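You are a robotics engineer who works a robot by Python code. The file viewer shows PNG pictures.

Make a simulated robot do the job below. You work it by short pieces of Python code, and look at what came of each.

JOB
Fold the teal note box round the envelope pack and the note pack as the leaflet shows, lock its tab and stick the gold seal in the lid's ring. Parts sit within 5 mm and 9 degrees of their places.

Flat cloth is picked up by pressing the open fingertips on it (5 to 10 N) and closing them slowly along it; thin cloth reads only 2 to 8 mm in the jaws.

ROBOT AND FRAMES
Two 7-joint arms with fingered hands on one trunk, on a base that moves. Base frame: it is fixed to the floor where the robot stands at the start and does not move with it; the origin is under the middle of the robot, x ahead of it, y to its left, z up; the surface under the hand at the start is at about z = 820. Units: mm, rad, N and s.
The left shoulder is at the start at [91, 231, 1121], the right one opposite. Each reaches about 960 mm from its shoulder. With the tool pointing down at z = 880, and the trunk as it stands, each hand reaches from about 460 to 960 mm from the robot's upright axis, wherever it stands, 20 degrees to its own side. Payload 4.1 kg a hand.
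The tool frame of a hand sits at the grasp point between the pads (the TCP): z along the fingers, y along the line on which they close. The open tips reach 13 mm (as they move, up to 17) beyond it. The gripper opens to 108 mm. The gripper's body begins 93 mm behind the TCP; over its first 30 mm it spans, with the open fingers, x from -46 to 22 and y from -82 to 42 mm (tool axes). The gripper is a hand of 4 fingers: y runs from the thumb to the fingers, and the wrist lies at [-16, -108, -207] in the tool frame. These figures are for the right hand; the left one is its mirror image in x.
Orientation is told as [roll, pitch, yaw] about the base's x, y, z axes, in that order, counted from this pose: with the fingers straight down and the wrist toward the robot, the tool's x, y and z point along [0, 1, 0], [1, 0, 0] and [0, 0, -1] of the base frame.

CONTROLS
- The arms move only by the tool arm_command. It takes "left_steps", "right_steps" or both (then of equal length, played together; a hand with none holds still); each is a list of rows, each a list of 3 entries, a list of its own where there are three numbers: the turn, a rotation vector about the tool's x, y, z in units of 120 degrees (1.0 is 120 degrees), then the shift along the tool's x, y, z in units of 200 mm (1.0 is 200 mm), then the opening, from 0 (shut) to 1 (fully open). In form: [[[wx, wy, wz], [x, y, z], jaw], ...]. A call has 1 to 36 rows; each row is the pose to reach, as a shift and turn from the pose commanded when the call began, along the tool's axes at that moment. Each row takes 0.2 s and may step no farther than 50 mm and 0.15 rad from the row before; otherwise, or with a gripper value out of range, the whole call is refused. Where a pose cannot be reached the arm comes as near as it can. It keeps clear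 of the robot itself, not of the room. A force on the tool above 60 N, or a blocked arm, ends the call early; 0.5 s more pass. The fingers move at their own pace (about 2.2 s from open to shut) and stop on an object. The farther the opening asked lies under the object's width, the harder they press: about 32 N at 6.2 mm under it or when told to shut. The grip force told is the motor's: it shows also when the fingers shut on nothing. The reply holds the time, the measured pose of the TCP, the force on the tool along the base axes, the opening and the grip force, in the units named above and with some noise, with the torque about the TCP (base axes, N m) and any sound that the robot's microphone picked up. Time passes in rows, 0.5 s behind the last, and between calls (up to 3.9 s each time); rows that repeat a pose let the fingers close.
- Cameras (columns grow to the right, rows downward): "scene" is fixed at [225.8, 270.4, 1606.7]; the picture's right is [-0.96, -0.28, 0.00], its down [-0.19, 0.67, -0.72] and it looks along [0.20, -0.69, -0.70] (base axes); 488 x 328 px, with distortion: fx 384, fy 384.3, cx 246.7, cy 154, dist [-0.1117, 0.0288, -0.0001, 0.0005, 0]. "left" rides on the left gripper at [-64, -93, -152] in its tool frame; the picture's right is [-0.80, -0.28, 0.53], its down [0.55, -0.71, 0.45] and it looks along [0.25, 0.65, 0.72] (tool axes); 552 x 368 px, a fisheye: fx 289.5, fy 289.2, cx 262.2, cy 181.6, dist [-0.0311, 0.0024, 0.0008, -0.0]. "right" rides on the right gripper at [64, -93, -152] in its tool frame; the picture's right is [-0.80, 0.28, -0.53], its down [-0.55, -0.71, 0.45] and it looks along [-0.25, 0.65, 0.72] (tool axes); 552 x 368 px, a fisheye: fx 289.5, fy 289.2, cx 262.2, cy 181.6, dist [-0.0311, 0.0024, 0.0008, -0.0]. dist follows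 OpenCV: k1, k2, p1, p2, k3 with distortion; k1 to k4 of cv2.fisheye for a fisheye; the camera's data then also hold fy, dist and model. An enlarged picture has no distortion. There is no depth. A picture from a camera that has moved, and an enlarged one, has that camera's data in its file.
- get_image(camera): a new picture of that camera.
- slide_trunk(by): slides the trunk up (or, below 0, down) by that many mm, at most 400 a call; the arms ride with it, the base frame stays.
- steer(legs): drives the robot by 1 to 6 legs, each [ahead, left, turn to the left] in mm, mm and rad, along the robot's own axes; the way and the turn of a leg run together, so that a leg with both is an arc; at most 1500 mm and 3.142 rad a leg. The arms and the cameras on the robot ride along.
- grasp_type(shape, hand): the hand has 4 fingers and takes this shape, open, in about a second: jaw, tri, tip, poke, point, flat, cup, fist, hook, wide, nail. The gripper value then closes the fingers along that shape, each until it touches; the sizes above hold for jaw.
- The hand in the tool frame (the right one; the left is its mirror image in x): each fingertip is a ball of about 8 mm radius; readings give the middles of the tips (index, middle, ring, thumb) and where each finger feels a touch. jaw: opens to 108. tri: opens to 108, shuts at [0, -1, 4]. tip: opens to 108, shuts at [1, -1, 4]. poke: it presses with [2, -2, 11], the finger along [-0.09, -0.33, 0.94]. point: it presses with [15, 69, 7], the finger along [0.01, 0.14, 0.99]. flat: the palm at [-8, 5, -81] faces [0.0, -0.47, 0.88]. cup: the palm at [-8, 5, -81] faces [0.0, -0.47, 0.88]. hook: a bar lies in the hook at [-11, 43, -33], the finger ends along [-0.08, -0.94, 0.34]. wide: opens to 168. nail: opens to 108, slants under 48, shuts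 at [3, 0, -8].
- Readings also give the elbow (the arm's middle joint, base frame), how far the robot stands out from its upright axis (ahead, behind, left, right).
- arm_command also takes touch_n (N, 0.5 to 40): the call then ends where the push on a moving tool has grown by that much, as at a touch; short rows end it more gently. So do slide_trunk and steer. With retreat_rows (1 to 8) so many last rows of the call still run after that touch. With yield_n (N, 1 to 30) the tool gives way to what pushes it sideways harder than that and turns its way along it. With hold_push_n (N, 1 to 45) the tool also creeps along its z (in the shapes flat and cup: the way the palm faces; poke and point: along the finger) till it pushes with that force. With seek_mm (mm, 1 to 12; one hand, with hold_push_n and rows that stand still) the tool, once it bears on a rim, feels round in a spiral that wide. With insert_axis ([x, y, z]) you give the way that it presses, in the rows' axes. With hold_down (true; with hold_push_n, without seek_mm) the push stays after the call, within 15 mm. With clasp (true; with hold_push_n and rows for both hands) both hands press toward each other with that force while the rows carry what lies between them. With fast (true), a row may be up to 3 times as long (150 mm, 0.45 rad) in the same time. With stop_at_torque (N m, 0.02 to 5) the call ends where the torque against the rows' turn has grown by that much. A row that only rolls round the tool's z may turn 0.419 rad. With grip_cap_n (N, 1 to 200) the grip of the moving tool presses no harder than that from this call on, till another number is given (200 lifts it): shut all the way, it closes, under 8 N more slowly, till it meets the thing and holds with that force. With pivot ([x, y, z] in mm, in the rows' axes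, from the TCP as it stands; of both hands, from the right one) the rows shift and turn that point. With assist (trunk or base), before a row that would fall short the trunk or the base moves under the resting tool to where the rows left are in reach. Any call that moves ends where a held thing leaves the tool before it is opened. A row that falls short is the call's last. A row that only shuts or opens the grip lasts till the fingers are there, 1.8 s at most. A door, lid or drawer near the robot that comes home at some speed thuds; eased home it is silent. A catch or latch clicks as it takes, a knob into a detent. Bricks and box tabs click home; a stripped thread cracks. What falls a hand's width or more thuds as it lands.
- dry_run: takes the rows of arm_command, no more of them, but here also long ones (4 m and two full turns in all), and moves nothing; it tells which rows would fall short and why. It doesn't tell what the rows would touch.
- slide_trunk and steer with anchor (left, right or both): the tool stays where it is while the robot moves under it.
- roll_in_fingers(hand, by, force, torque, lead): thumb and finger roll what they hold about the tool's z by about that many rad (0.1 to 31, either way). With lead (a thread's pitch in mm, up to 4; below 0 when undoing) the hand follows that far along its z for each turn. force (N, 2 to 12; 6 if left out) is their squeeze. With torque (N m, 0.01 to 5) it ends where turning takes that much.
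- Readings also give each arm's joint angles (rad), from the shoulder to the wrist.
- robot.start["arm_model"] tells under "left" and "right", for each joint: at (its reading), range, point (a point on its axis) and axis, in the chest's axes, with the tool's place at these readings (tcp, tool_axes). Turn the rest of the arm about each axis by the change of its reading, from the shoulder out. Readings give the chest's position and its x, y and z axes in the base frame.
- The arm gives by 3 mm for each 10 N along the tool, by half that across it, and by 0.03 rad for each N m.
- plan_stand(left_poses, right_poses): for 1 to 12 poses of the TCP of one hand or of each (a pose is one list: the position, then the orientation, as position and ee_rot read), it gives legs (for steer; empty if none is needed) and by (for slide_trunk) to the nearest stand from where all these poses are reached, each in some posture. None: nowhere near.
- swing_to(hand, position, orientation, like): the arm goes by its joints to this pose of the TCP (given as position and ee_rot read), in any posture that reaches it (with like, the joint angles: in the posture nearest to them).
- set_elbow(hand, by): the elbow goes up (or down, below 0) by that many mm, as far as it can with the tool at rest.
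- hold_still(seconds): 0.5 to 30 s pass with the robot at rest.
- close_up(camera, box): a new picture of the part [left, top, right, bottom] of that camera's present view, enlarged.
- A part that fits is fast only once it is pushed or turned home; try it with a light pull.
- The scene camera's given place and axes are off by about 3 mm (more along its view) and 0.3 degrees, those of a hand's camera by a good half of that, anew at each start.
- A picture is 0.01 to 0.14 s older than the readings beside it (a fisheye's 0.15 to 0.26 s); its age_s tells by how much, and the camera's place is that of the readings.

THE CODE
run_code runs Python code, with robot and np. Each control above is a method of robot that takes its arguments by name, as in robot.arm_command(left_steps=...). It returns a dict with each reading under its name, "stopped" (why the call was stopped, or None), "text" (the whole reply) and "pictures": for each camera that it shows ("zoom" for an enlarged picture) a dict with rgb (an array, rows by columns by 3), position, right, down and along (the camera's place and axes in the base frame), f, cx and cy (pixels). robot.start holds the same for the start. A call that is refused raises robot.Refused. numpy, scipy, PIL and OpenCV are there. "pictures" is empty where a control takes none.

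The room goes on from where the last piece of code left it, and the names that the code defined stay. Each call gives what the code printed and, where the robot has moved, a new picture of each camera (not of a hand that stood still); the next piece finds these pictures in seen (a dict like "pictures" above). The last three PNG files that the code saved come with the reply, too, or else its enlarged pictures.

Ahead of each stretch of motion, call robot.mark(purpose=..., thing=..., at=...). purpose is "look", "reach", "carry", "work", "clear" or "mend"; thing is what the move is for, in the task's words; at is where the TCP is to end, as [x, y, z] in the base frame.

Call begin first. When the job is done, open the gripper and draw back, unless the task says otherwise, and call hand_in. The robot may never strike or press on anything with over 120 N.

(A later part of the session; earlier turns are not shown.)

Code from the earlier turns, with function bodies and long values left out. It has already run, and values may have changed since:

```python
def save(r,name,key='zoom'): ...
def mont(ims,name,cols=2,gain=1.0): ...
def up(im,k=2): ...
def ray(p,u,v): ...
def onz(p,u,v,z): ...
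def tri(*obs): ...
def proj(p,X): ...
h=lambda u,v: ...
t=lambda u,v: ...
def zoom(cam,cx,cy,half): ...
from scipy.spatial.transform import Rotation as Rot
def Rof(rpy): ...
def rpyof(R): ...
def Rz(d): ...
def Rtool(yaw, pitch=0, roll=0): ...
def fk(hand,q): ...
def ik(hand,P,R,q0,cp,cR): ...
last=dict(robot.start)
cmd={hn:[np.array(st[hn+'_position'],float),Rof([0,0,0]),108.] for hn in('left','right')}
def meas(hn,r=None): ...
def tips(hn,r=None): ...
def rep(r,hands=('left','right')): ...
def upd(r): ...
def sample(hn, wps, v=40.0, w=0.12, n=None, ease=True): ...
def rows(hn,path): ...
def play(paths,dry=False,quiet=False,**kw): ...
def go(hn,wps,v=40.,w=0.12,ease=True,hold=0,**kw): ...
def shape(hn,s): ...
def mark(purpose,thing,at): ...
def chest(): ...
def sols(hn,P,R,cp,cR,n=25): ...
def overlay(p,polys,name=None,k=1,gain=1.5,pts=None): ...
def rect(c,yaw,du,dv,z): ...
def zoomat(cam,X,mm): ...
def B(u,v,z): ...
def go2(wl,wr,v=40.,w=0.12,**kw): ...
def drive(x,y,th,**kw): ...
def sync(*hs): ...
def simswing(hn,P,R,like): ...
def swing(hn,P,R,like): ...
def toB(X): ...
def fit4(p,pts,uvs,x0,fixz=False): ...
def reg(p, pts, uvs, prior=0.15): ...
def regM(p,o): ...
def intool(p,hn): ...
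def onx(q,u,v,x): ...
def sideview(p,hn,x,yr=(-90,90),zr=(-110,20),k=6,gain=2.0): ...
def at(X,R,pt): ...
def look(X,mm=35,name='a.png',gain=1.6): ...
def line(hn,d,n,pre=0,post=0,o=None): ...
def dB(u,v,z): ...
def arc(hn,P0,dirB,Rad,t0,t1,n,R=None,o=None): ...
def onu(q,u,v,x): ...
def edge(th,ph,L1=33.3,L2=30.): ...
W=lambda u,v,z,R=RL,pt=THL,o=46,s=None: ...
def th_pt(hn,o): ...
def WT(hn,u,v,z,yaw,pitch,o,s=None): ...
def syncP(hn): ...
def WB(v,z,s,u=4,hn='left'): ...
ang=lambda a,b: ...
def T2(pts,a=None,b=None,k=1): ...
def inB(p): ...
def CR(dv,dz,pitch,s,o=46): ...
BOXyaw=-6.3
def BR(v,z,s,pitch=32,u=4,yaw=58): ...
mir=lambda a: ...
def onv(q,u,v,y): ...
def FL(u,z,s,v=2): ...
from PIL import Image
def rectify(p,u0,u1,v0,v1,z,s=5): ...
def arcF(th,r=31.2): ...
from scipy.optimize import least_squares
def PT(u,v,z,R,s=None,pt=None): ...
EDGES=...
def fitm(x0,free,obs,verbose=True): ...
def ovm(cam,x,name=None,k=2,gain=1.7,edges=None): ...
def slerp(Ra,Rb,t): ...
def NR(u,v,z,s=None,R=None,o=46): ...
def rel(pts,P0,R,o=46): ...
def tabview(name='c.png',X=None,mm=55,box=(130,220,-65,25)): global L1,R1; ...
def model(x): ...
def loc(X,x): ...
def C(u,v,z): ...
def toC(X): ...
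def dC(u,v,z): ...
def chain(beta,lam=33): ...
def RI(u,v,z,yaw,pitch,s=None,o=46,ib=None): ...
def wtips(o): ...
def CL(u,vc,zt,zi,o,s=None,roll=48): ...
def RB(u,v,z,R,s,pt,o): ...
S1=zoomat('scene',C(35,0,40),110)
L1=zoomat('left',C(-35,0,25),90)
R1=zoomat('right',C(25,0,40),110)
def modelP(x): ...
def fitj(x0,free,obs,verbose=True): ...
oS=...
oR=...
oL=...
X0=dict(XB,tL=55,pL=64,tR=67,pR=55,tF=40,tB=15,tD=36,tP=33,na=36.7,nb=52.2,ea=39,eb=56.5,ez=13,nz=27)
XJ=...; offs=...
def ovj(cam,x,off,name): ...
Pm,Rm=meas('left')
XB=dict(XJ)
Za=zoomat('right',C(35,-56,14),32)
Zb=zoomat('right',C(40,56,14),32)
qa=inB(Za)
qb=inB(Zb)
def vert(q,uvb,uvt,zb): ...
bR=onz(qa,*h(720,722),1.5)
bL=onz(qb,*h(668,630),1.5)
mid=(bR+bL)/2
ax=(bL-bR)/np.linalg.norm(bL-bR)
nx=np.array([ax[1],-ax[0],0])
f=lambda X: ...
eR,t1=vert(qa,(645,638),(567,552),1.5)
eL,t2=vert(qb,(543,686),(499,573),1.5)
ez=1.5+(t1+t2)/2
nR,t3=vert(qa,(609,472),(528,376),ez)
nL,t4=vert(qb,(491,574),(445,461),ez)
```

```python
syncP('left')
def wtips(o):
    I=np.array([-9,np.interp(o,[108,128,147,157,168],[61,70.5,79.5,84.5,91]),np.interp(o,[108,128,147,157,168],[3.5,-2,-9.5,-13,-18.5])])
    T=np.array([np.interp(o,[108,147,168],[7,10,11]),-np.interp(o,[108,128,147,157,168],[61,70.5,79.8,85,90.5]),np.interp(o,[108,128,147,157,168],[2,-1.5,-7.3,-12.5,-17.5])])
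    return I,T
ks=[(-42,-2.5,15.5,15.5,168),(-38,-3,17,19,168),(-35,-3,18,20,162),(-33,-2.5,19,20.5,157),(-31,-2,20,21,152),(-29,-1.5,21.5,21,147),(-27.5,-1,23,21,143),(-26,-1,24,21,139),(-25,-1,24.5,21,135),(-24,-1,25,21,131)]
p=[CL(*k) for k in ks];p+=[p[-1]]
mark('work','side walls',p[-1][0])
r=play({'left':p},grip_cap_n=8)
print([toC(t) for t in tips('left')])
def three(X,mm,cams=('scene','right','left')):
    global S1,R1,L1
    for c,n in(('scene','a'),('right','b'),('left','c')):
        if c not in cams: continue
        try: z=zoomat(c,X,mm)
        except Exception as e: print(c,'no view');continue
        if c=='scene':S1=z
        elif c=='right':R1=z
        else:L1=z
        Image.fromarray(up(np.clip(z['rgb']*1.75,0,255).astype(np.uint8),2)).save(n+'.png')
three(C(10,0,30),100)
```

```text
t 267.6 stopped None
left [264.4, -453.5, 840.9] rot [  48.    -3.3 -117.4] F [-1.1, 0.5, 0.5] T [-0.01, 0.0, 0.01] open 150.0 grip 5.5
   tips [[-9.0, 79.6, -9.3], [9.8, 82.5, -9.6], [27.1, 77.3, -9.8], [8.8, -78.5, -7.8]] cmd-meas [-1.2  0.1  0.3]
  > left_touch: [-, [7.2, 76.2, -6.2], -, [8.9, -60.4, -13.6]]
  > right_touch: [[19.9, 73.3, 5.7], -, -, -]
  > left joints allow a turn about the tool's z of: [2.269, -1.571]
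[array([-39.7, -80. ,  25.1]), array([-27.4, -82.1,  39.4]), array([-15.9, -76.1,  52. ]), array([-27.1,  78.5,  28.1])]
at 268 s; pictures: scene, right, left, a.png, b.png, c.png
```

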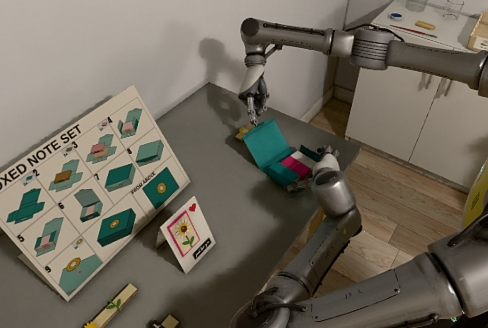

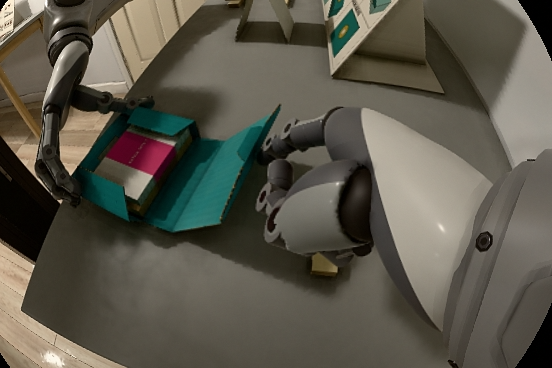

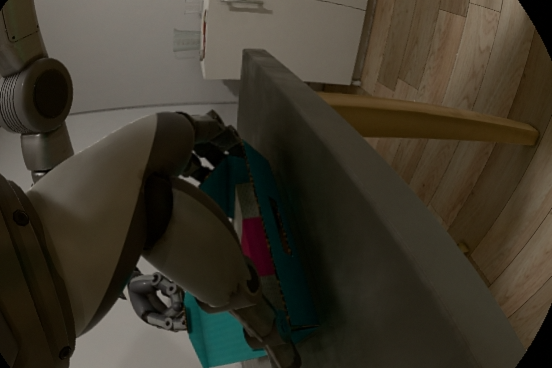

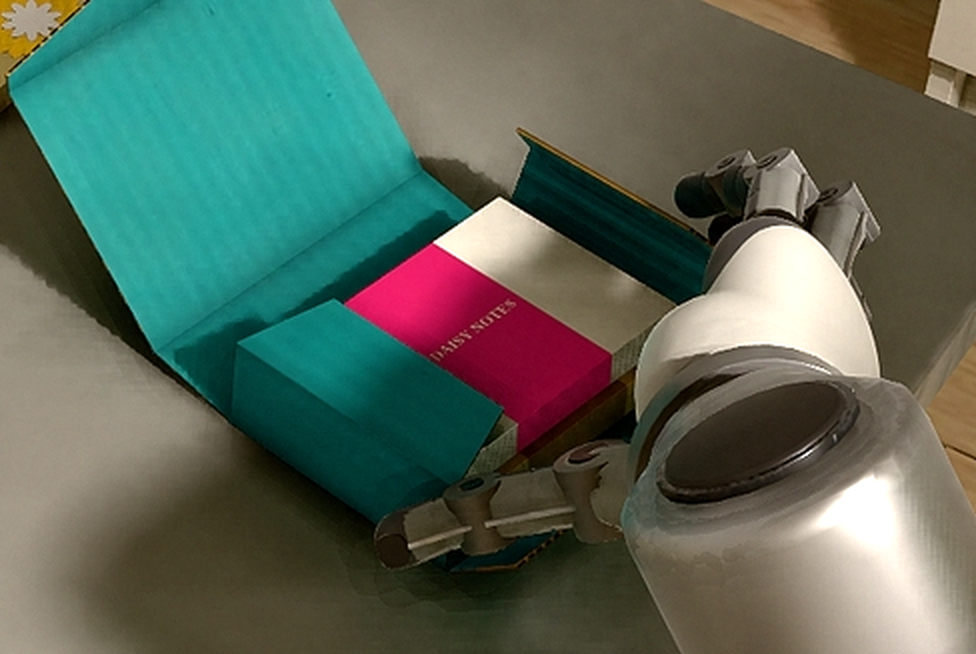

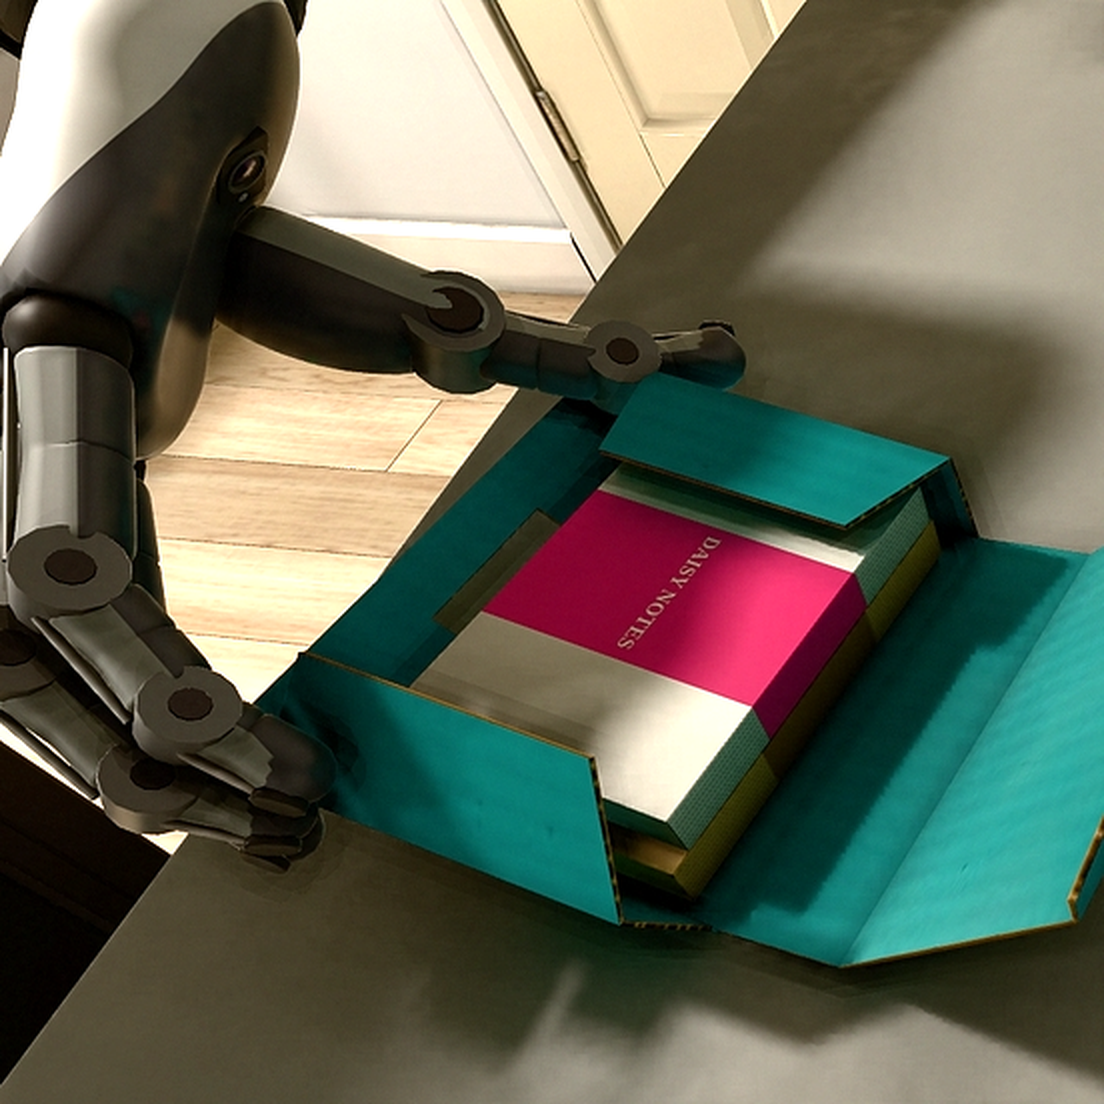

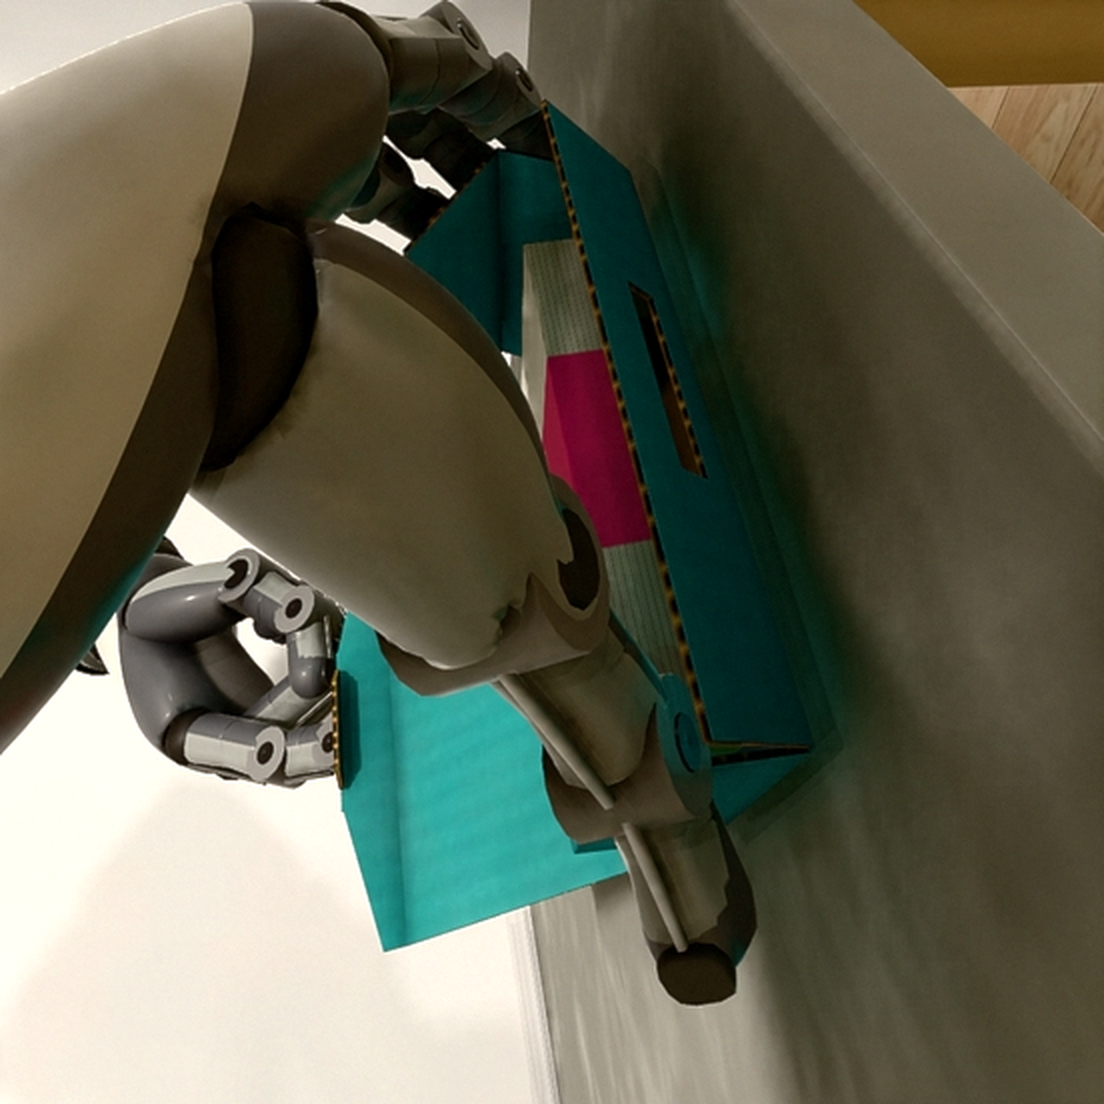

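```python
_model=model
def model(x):
    m=_model(dict(x,u0=0,v0=0,z0=0,psi=0))
    Rt=Rot.from_euler('xy',[x.get('rx',0),x.get('ry',0)],degrees=True).as_matrix();Rm=Rz(x.get('psi',0));t=np.array([x.get('u0',0),x.get('v0',0),x.get('z0',0)])
    return {k:Rm@(Rt@v)+t for k,v in m.items()}
def modelP(x):
    m=model(x);Rm=Rz(x.get('psi',0))@Rot.from_euler('xy',[x.get('rx',0),x.get('ry',0)],degrees=True).as_matrix();t=np.array([x.get('u0',0),x.get('v0',0),x.get('z0',0)])
    for p,a,b,z0,z1 in(('n',x.get('na',36.7),x.get('nb',52.5),14.1,26.5),('e',38.5,55.8,1.5,14.1)):
        Rp=Rz(x.get(p+'r',0));c=np.array([x.get(p+'u',0),x.get(p+'v',0),0])
        for k,(i,j) in dict(FL=(-1,1),FR=(-1,-1),BL=(1,1),BR=(1,-1)).items():
            m[p+k]=Rm@(Rp@[i*a,j*b,z1]+c)+t;m[p+k+'0']=Rm@(Rp@[i*a,j*b,z0]+c)+t
    return m
oS=dict(dustRB=(518,129),wallRB=(531,146),dustLB=(335,298),dustLF=(503,407),wallLB=(237,341),baseBL=(229,418),backR=(423,172),backL=(156,354),lidL=(11,92),lipL=(9,77),nBR=(500,196))
oR=dict(dustRF=(302,654),dustRB=(592,758),wallRB=(620,923),baseBR=(718,930),backR=(842,967),baseBL=(979,539),wallLB=(950,457),dustLB=(847,526),dustLF=(600,451),lidR=(1074,920),nBR=(665,823),nBR0=(689,851),eBR0=(692,898),eBR=(675,871),eBL=(931,522))
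oL=dict(frontR=(544,102),baseFR=(631,171),frontL=(706,743),baseFL=(811,749),wallRF=(499,151),dustRF=(407,253),lipL=(386,952),slot4=(707,479),slot2=(628,283),nFR=(523,244))
XJ,offs=fitj(dict(XJ,tL=95,tR=62),['u0','v0','z0','psi','rx','ry','tL','pL','tR','pR','tF','tB','tD','nu','nv','eu','ev'],[(S1,oS),(R1,oR),(L1,oL)])
ovj(S1,XJ,offs[0],'a.png');ovj(R1,XJ,offs[1],'b.png');
Pm,Rm=meas('left')
for k in (1,3): print('touch',loc(toB(Pm+Rm@np.array(last['left_touch'][k])),dict(XJ,z0=0)))
print([loc(toB(t),dict(XJ,z0=0)) for t in tips('left')],loc(toB(tips('right')[0]),dict(XJ,z0=0)))
```

```text
{'u0': -18.7, 'v0': -11.2, 'z0': 2.6, 'psi': -25.0, 'rx': 0.1, 'ry': 4.1, 'tL': 96.0, 'pL': 78.4, 'tR': 65.8, 'pR': 64.2, 'tF': 39.3, 'tB': 9.5, 'tD': 38.6, 'nu': 0.4, 'nv': -0.1, 'eu': -1.0, 'ev': -1.4} offs [ 2.8 -0.7 -3.1 -3.4  2.1  0.3  0.6 -1.4  2.7] rms 0.49 max 1.7
touch [-29.4 -77.8  34.8]
touch [-43.   58.3  33.1]
[array([-42.3, -82.7,  25.1]), array([-29.8, -83.9,  39.4]), array([-18.8, -77.2,  52. ]), array([-40. ,  76.4,  28.1])] [154.1  -1.3  72.2]
at 268 s; pictures: a.png, b.png
```

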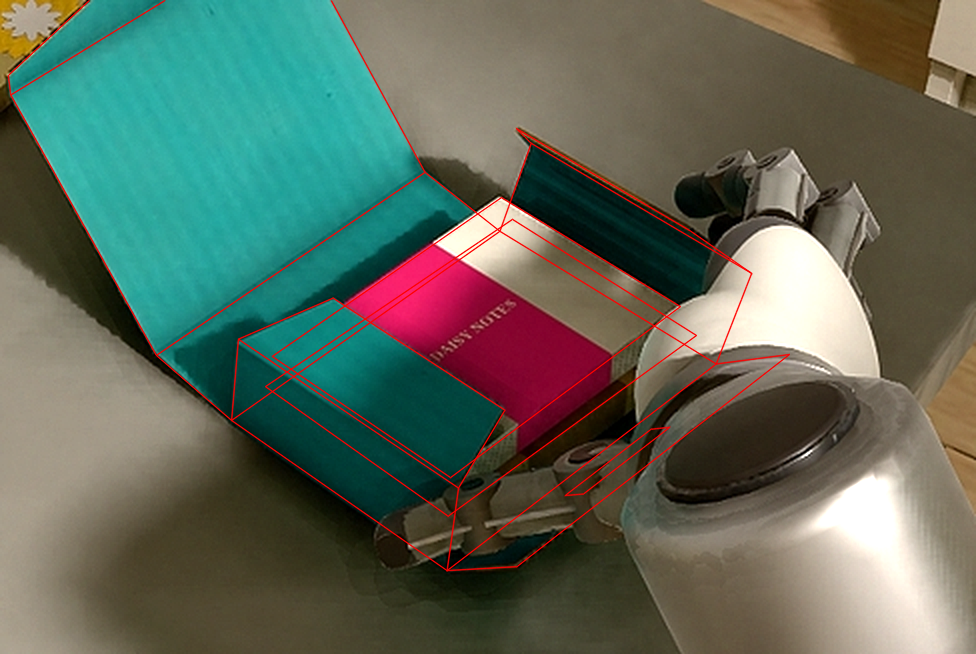

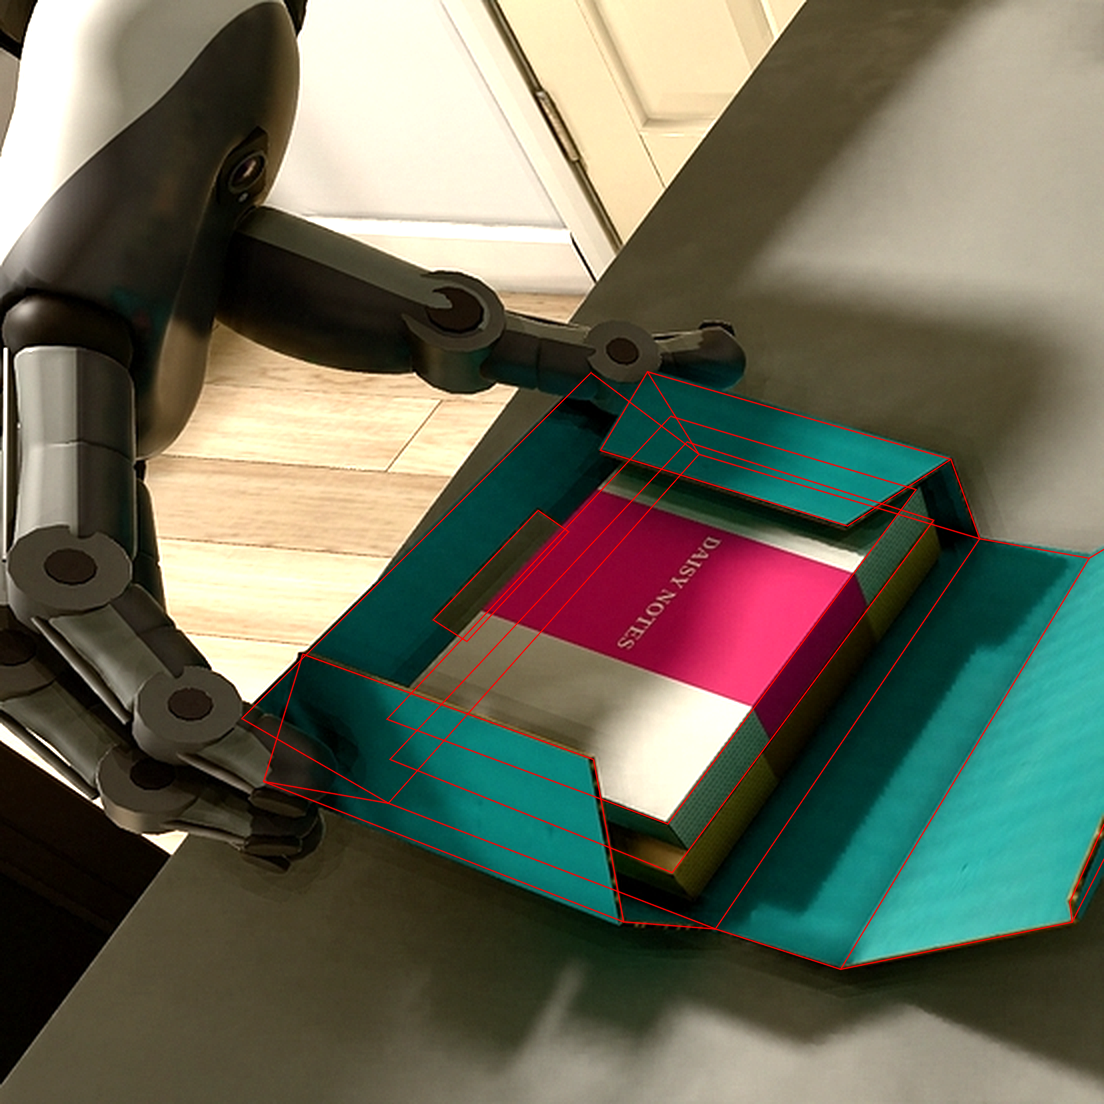

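```python
XB=dict(XJ,u0=-20.,v0=-10.,z0=0,rx=0,ry=0);CY=BOXyaw+XB['psi']
syncP('right');syncP('left');PR=np.array([14.8,70,-1.])
RS=Rtool(CY+90,-8,35)
wr=[RB(166,-1,66,slerp(cmd['right'][1],RS,.4),6,PR,108),RB(161,-1,48,RS,8,PR,108),RB(146,-1,35,RS,7,PR,108)]
pr=sample('right',wr)
Pl,Rl,_=cmd['left']
pl=[(Pl+dC(0,a,b),Rl,o) for a,b,o in[(0.5,-1,150),(1.5,-2,150),(2.5,-3,147),(3.5,-3.5,147),(4.5,-4,144),(5,-4,144)]]
mark('reach','lid',pr[-1][0])
r=play({'left':pl,'right':pr})
print([toC(t) for t in tips('left')],toC(tips('right')[0]))
three(C(20,0,30),105)
```

```text
t 270.2 stopped None
left [265.1, -447.9, 838.0] rot [  48.    -3.3 -117.5] F [-0.1, 0.0, 1.1] T [-0.01, -0.01, 0.02] open 126.6 grip 1.3
   tips [[-9.1, 77.7, -7.2], [9.9, 79.3, -7.0], [26.5, 80.0, -9.6], [8.9, -74.5, -3.7]] cmd-meas [ 1.9 -1.3 -1.1]
right [392.3, -606.7, 857.9] rot [34.8  7.9 58.8] F [0.3, 0.3, -0.1] T [-0.01, 0.03, -0.01] open 103.6 grip 0.0
   tips [[15.4, 67.1, 0.1], [-11.3, -6.5, -60.8], [-26.9, -10.9, -68.0], [11.4, 34.4, -29.0]] cmd-meas [-0.6 -4.3 -2.4]
  > left joints allow a turn about the tool's z of: [2.269, -1.571]
  > right joints allow a turn about the tool's z of: [2.618, -0.175]
[array([-41.6, -76.2,  20.5]), array([-28.7, -76.1,  34.5]), array([-19.6, -75.4,  48.6]), array([-37.1,  77. ,  22.8])] [143.    0.1  37.3]
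at 270 s; pictures: scene, right, left, a.png, b.png, c.png
```

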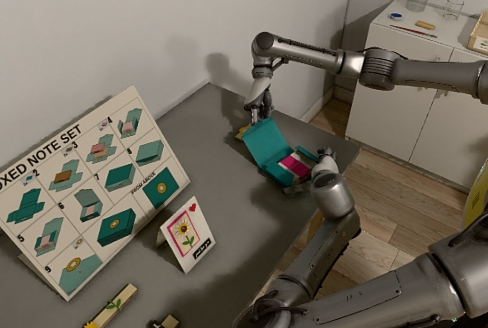

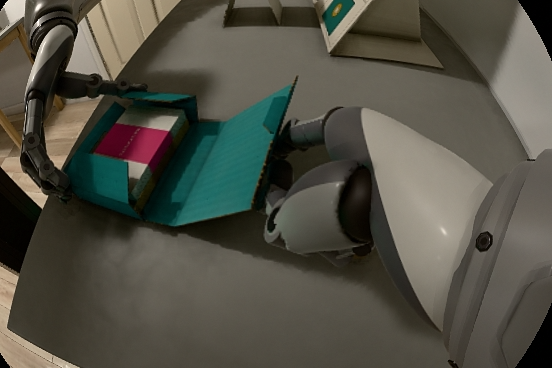

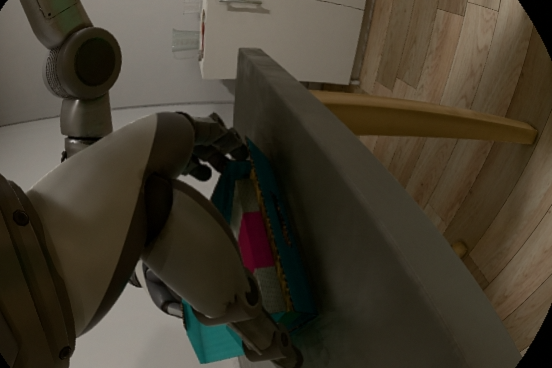

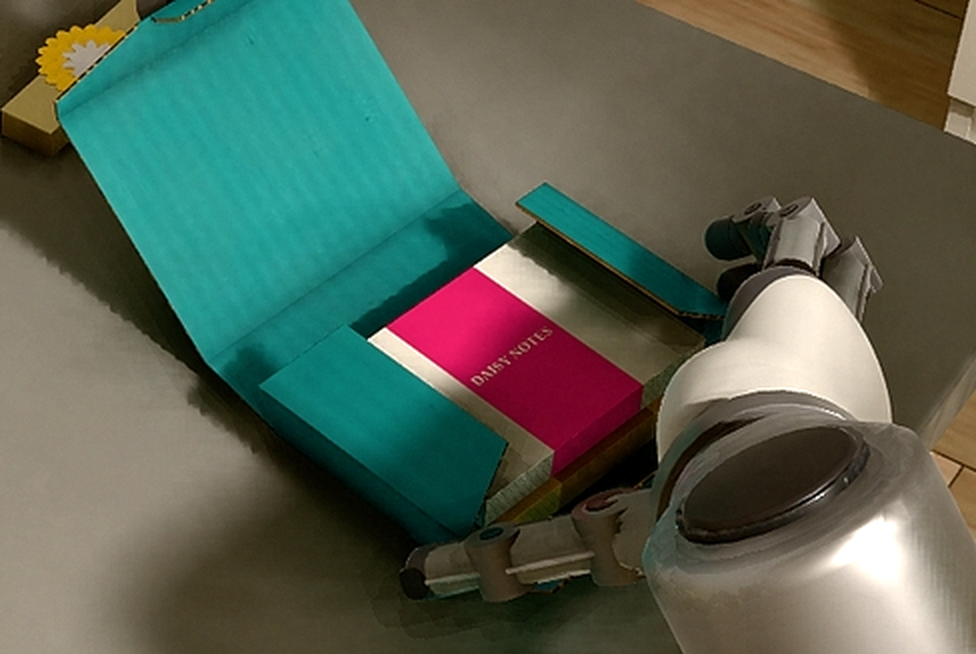

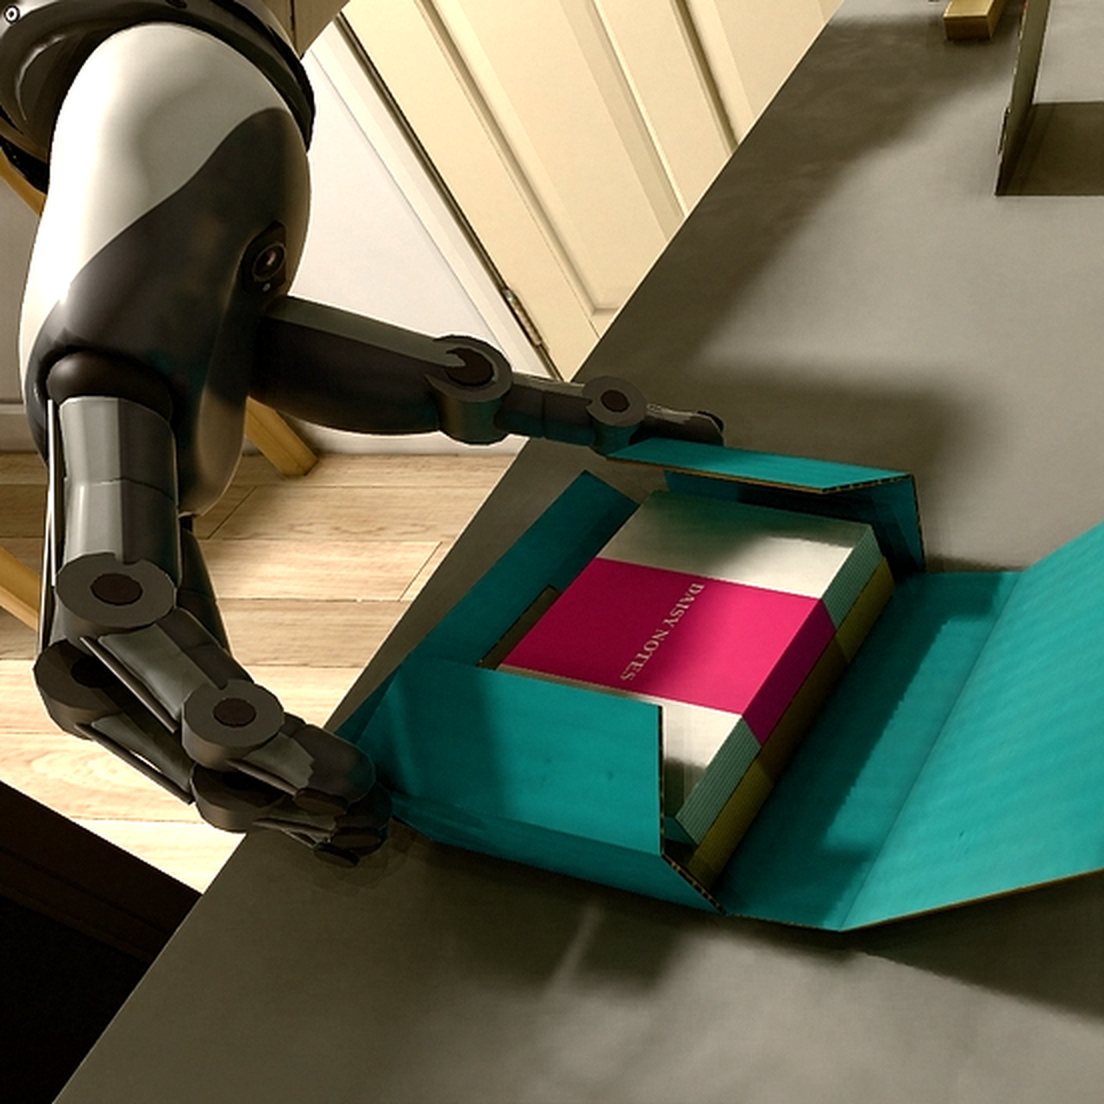

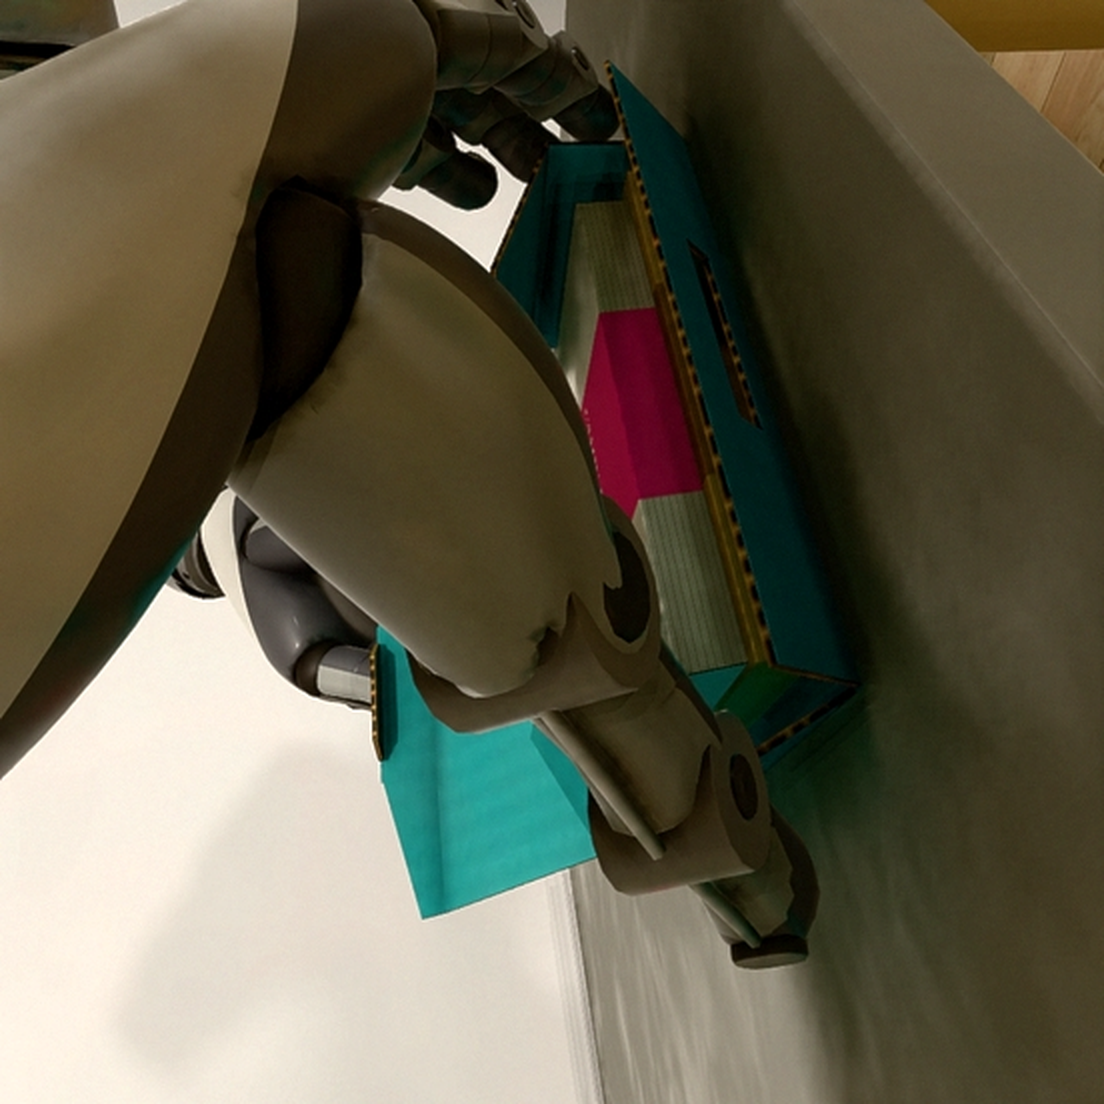

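```python
oS=dict(dustRB=(516,203),wallRB=(546,182),dustRF=(681,312),dustLB=(346,323),dustLF=(507,443),wallLB=(260,386),wallLF=(475,532),backR=(461,191),backL=(205,359),lidL=(57,116),lipL=(55,100))
oR=dict(dustRF=(407,654),dustRB=(660,706),wallRB=(662,852),baseBR=(725,912),backR=(842,930),baseBL=(926,572),backL=(1020,572),wallLB=(912,475),dustLB=(823,491),dustLF=(602,455),frontL=(586,471),nBR0=(697,846),nBL=(868,524),nFL=(652,491))
oL=dict(frontR=(608,63),baseFR=(690,146),frontL=(770,662),baseFL=(861,685),wallRF=(549,143),dustRF=(494,272),lipL=(422,918),slot4=(761,428),slot2=(687,240),nFR=(576,204))
XJ,offs=fitj(dict(XJ,tL=80,tR=88,ry=0,z0=0),['u0','v0','psi','ry','tL','pL','tR','pR','tF','tB','tD','nu','nv'],[(S1,oS),(R1,oR),(L1,oL)])
m=model(dict(XJ,u0=0,v0=0,psi=0));print({k:m[k] for k in('dustLB','dustRB','backL','lidL','frontL')})
print([loc(toB(t),dict(XJ,z0=0)) for t in tips('left')],loc(toB(tips('right')[0]),dict(XJ,z0=0)))
```

```text
{'u0': -15.9, 'v0': -14.6, 'psi': -24.8, 'ry': 0.0, 'tL': 74.8, 'pL': 77.6, 'tR': 87.2, 'pR': 63.6, 'tF': 39.2, 'tB': 12.4, 'tD': 28.4, 'nu': 0.1, 'nv': 0.4} offs [ 2.4  1.9 -1.5 -3.1  0.8  1.9  0.7 -2.6 -0.1] rms 0.67 max 2.0
{'dustLB': array([35. , 42.8, 46.9]), 'dustRB': array([ 35. , -36.5,  48.6]), 'backL': array([78.1, 62.2,  8.4]), 'lidL': array([149.5,  62. ,  69.8]), 'frontL': array([-71.1,  62.1,  22.5])}
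[array([-47.5, -73.6,  20.5]), array([-34.6, -73.6,  34.5]), array([-25.5, -72.9,  48.6]), array([-42.6,  79.6,  22.8])] [137.3   2.1  37.3]
at 270 s; pictures: none, as the robot has not moved
```

```python
XB=dict(XJ,u0=-17.,v0=-14.3,z0=0,rx=0,ry=0);CY=BOXyaw+XB['psi']
syncP('right');PR=np.array(last['right_fingertips'][0],float)
def lidball(b,roll):
    q1,q2,p1,p2,p3,e=chain(b)
    if b<55: return p2+[-12.4,-35.2]
    s=94.2-36-0.134*(b-55-(35-roll));return p1+s*e(b)+8.3*e(b-90)
wps=[]
for b,roll,sp in[(47,35,7),(57,35,12),(72,32,15),(90,27,16),(110,21,16),(130,15,14),(145,10,10)]:
    p=lidball(b,roll);print(b,p);wps.append(RB(p[0],0,p[1],Rtool(CY+90,-8,roll),sp,PR,108))
mark('work','lid',wps[-1][0])
r=go('right',wps)
print([toC(t) for t in tips('left')],toC(tips('right')[0]))
three(C(0,0,45),105)
```

```text
47 [127.2  50.1]
57 [112.2  63.3]
72 [96.  74.2]
90 [74.9 81.8]
110 [51.4 83. ]
130 [30.1 77.3]
145 [16.8 69.3]
t 273.6 stopped None
right [287.7, -547.7, 895.1] rot [10.1  7.7 59. ] F [-0.6, 0.2, 1.7] T [0.11, -0.03, -0.03] open 0.1 grip 0.0
   tips [[14.9, 68.2, 0.2], [-11.3, -6.5, -60.8], [-26.9, -10.9, -68.0], [11.4, 34.4, -29.0]] cmd-meas [1.9 1.3 1. ]
  > left_touch: [[-9.0, 63.8, -3.8], -, -, -]
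  > right_touch: [[19.1, 74.0, 6.4], -, -, -]
  > right joints allow a turn about the tool's z of: [2.793, -2.967]
[array([-42.6, -68.6,  16.3]), array([-29.6, -65.7,  29.9]), array([-19.2, -57.6,  42.3]), array([-41.8,  74.7,  22.6])] [16.2 -1.  68.4]
at 274 s; pictures: scene, right, left, a.png, b.png, c.png
```

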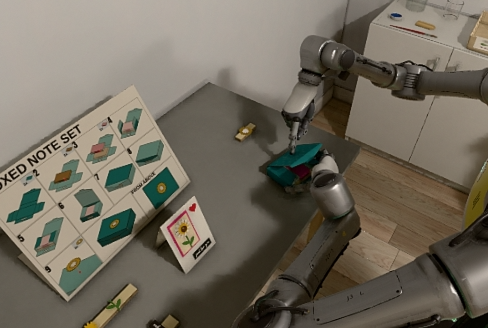

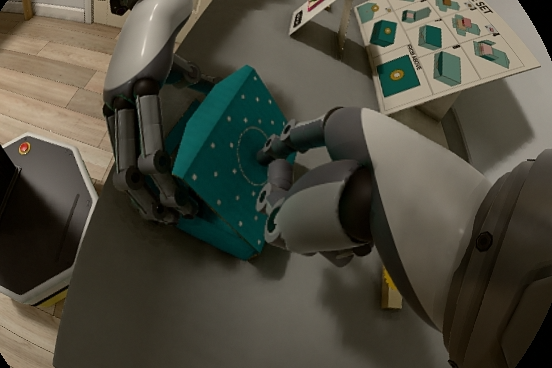

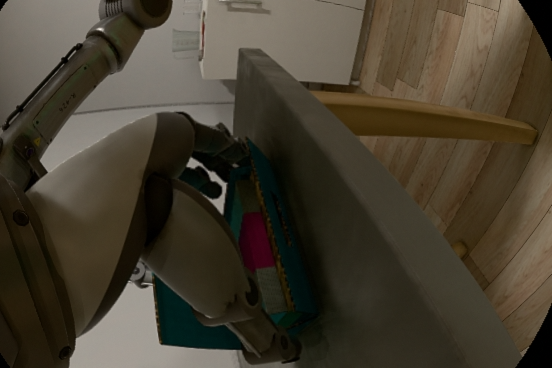

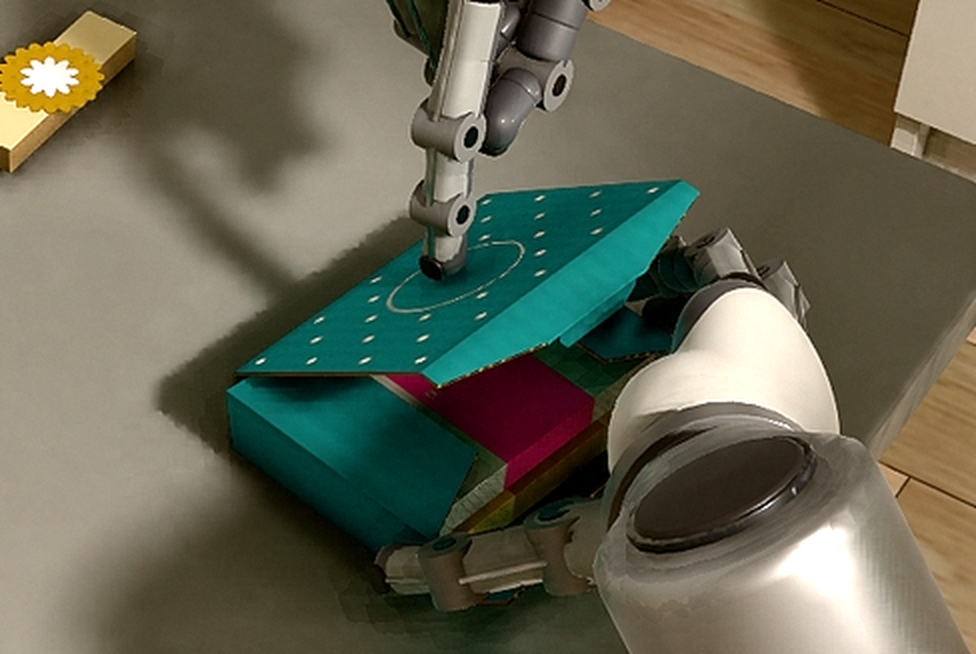

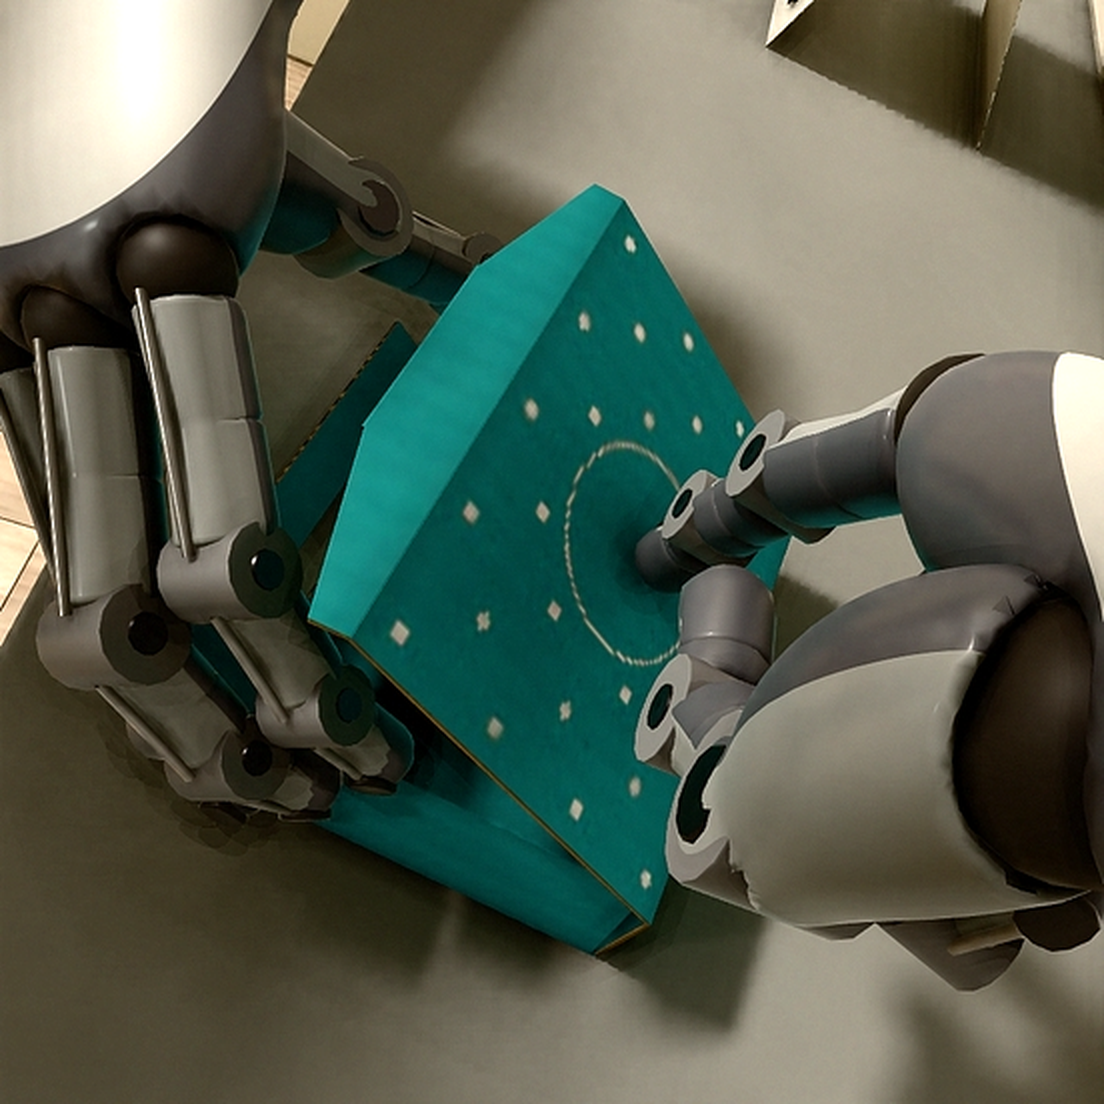

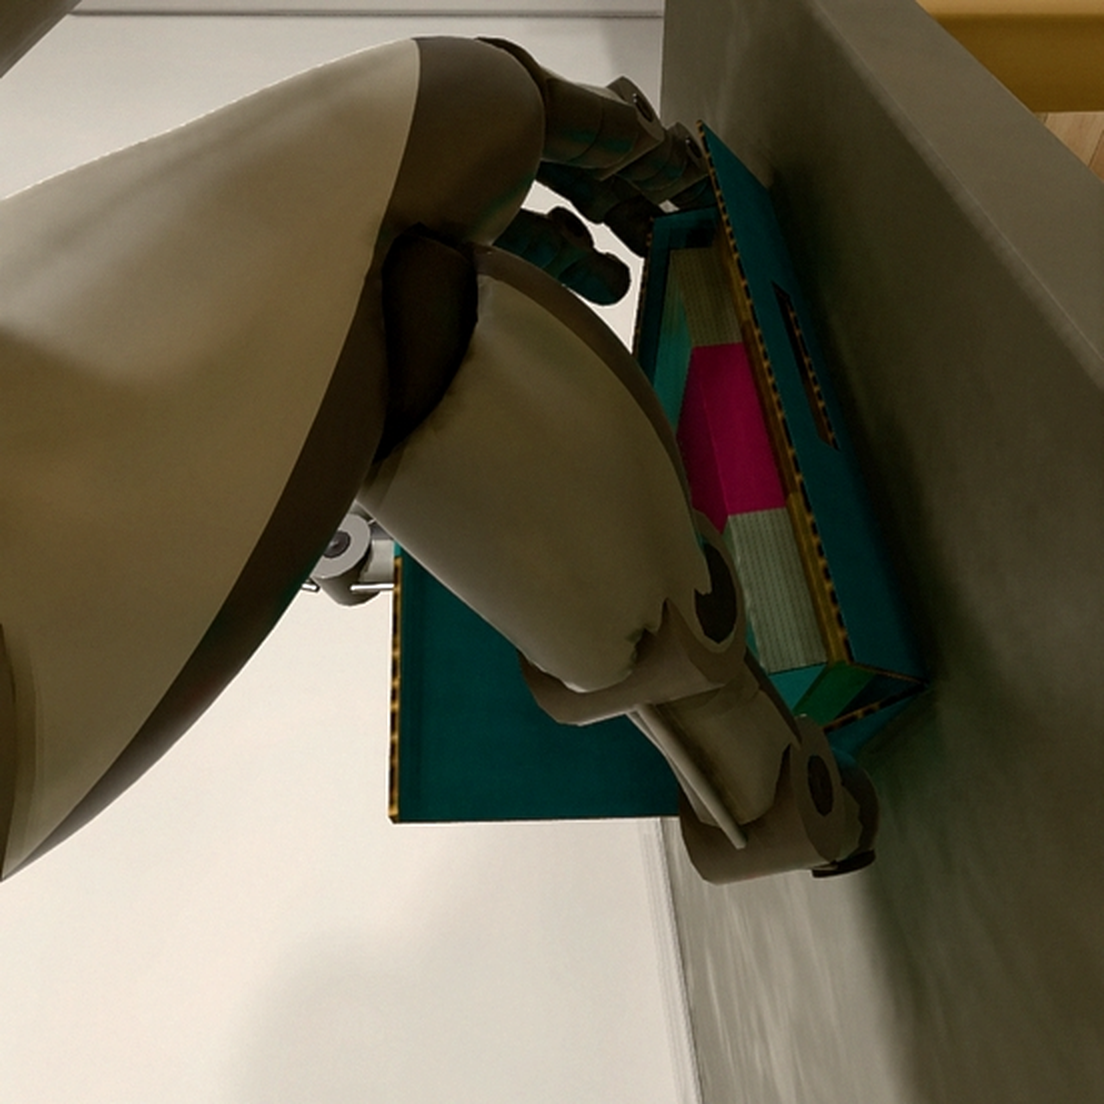

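```python
oS=dict(backL=(236,374),lidL=(423,373),lipL=(439,387),lidR=(682,180),lipR=(700,193),wallLB=(227,392),baseBL=(230,447),dustLF=(476,449),wallLF=(441,532),tabL=(568,347),tab0L=(560,340),dustRF=(603,361),nFL=(451,531))
oS.pop('nFL')
oR=dict(lidL=(622,197),lipL=(595,183),lidR=(351,638),lipR=(308,622),lipCR=(362,426),lipCL=(478,266),backR=(650,924),baseBR=(596,955),wallRB=(630,912),frontL=(401,322))
oL=dict(frontR=(699,123),baseFR=(769,199),frontL=(848,662),baseFL=(926,686),wallRF=(652,218),lipL=(392,822),slot4=(838,449),slot2=(772,281),nFR=(669,250),nFL=(770,674),nFL0=(823,663))
XJ,offs=fitj(dict(XJ,tL=80,tR=100,tB=77,tD=68),['u0','v0','psi','tL','pL','tR','pR','tF','tB','tD','tP','tT','nu','nv','wb'],[(S1,oS),(R1,oR),(L1,oL)])
m=model(dict(XJ,u0=0,v0=0,psi=0));print({k:m[k] for k in('dustLB','dustRB','backL','lidL','frontL','tabL')})
print([loc(toB(t),dict(XJ,z0=0)) for t in tips('left')],loc(toB(tips('right')[0]),dict(XJ,z0=0)),last['left_opening'],last['left_grip_force'])
ovj(S1,XJ,offs[0],'a.png');ovj(L1,XJ,offs[2],'c.png');
```

```text
{'u0': -15.8, 'v0': -14.8, 'psi': -24.3, 'tL': 84.1, 'pL': 73.4, 'tR': 96.8, 'pR': 73.4, 'tF': 39.0, 'tB': 87.9, 'tD': 54.6, 'tP': 44.6, 'tT': 81.7, 'nu': 2.1, 'nv': -0.3, 'wb': 34.4} offs [ 2.8 -0.1 -4.9 -3.2  0.9  0.4  0.3 -0.8  0.3] rms 0.85 max 3.6
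{'dustLB': array([35. , 36.5, 45.4]), 'dustRB': array([ 35. , -27.6,  38.5]), 'backL': array([46.3, 62.1, 35.5]), 'lidL': array([-28.5,  62. ,  92.9]), 'frontL': array([-71.2,  62.1,  22.4]), 'tabL': array([-46. ,  12.8,  81.8])}
[array([-44.5, -68.3,  16.3]), array([-31.5, -65.5,  29.9]), array([-21.1, -57.5,  42.3]), array([-42.5,  75. ,  22.6])] [14.9 -1.3 68.4] 125.8 1.0
at 274 s; pictures: a.png, c.png
```

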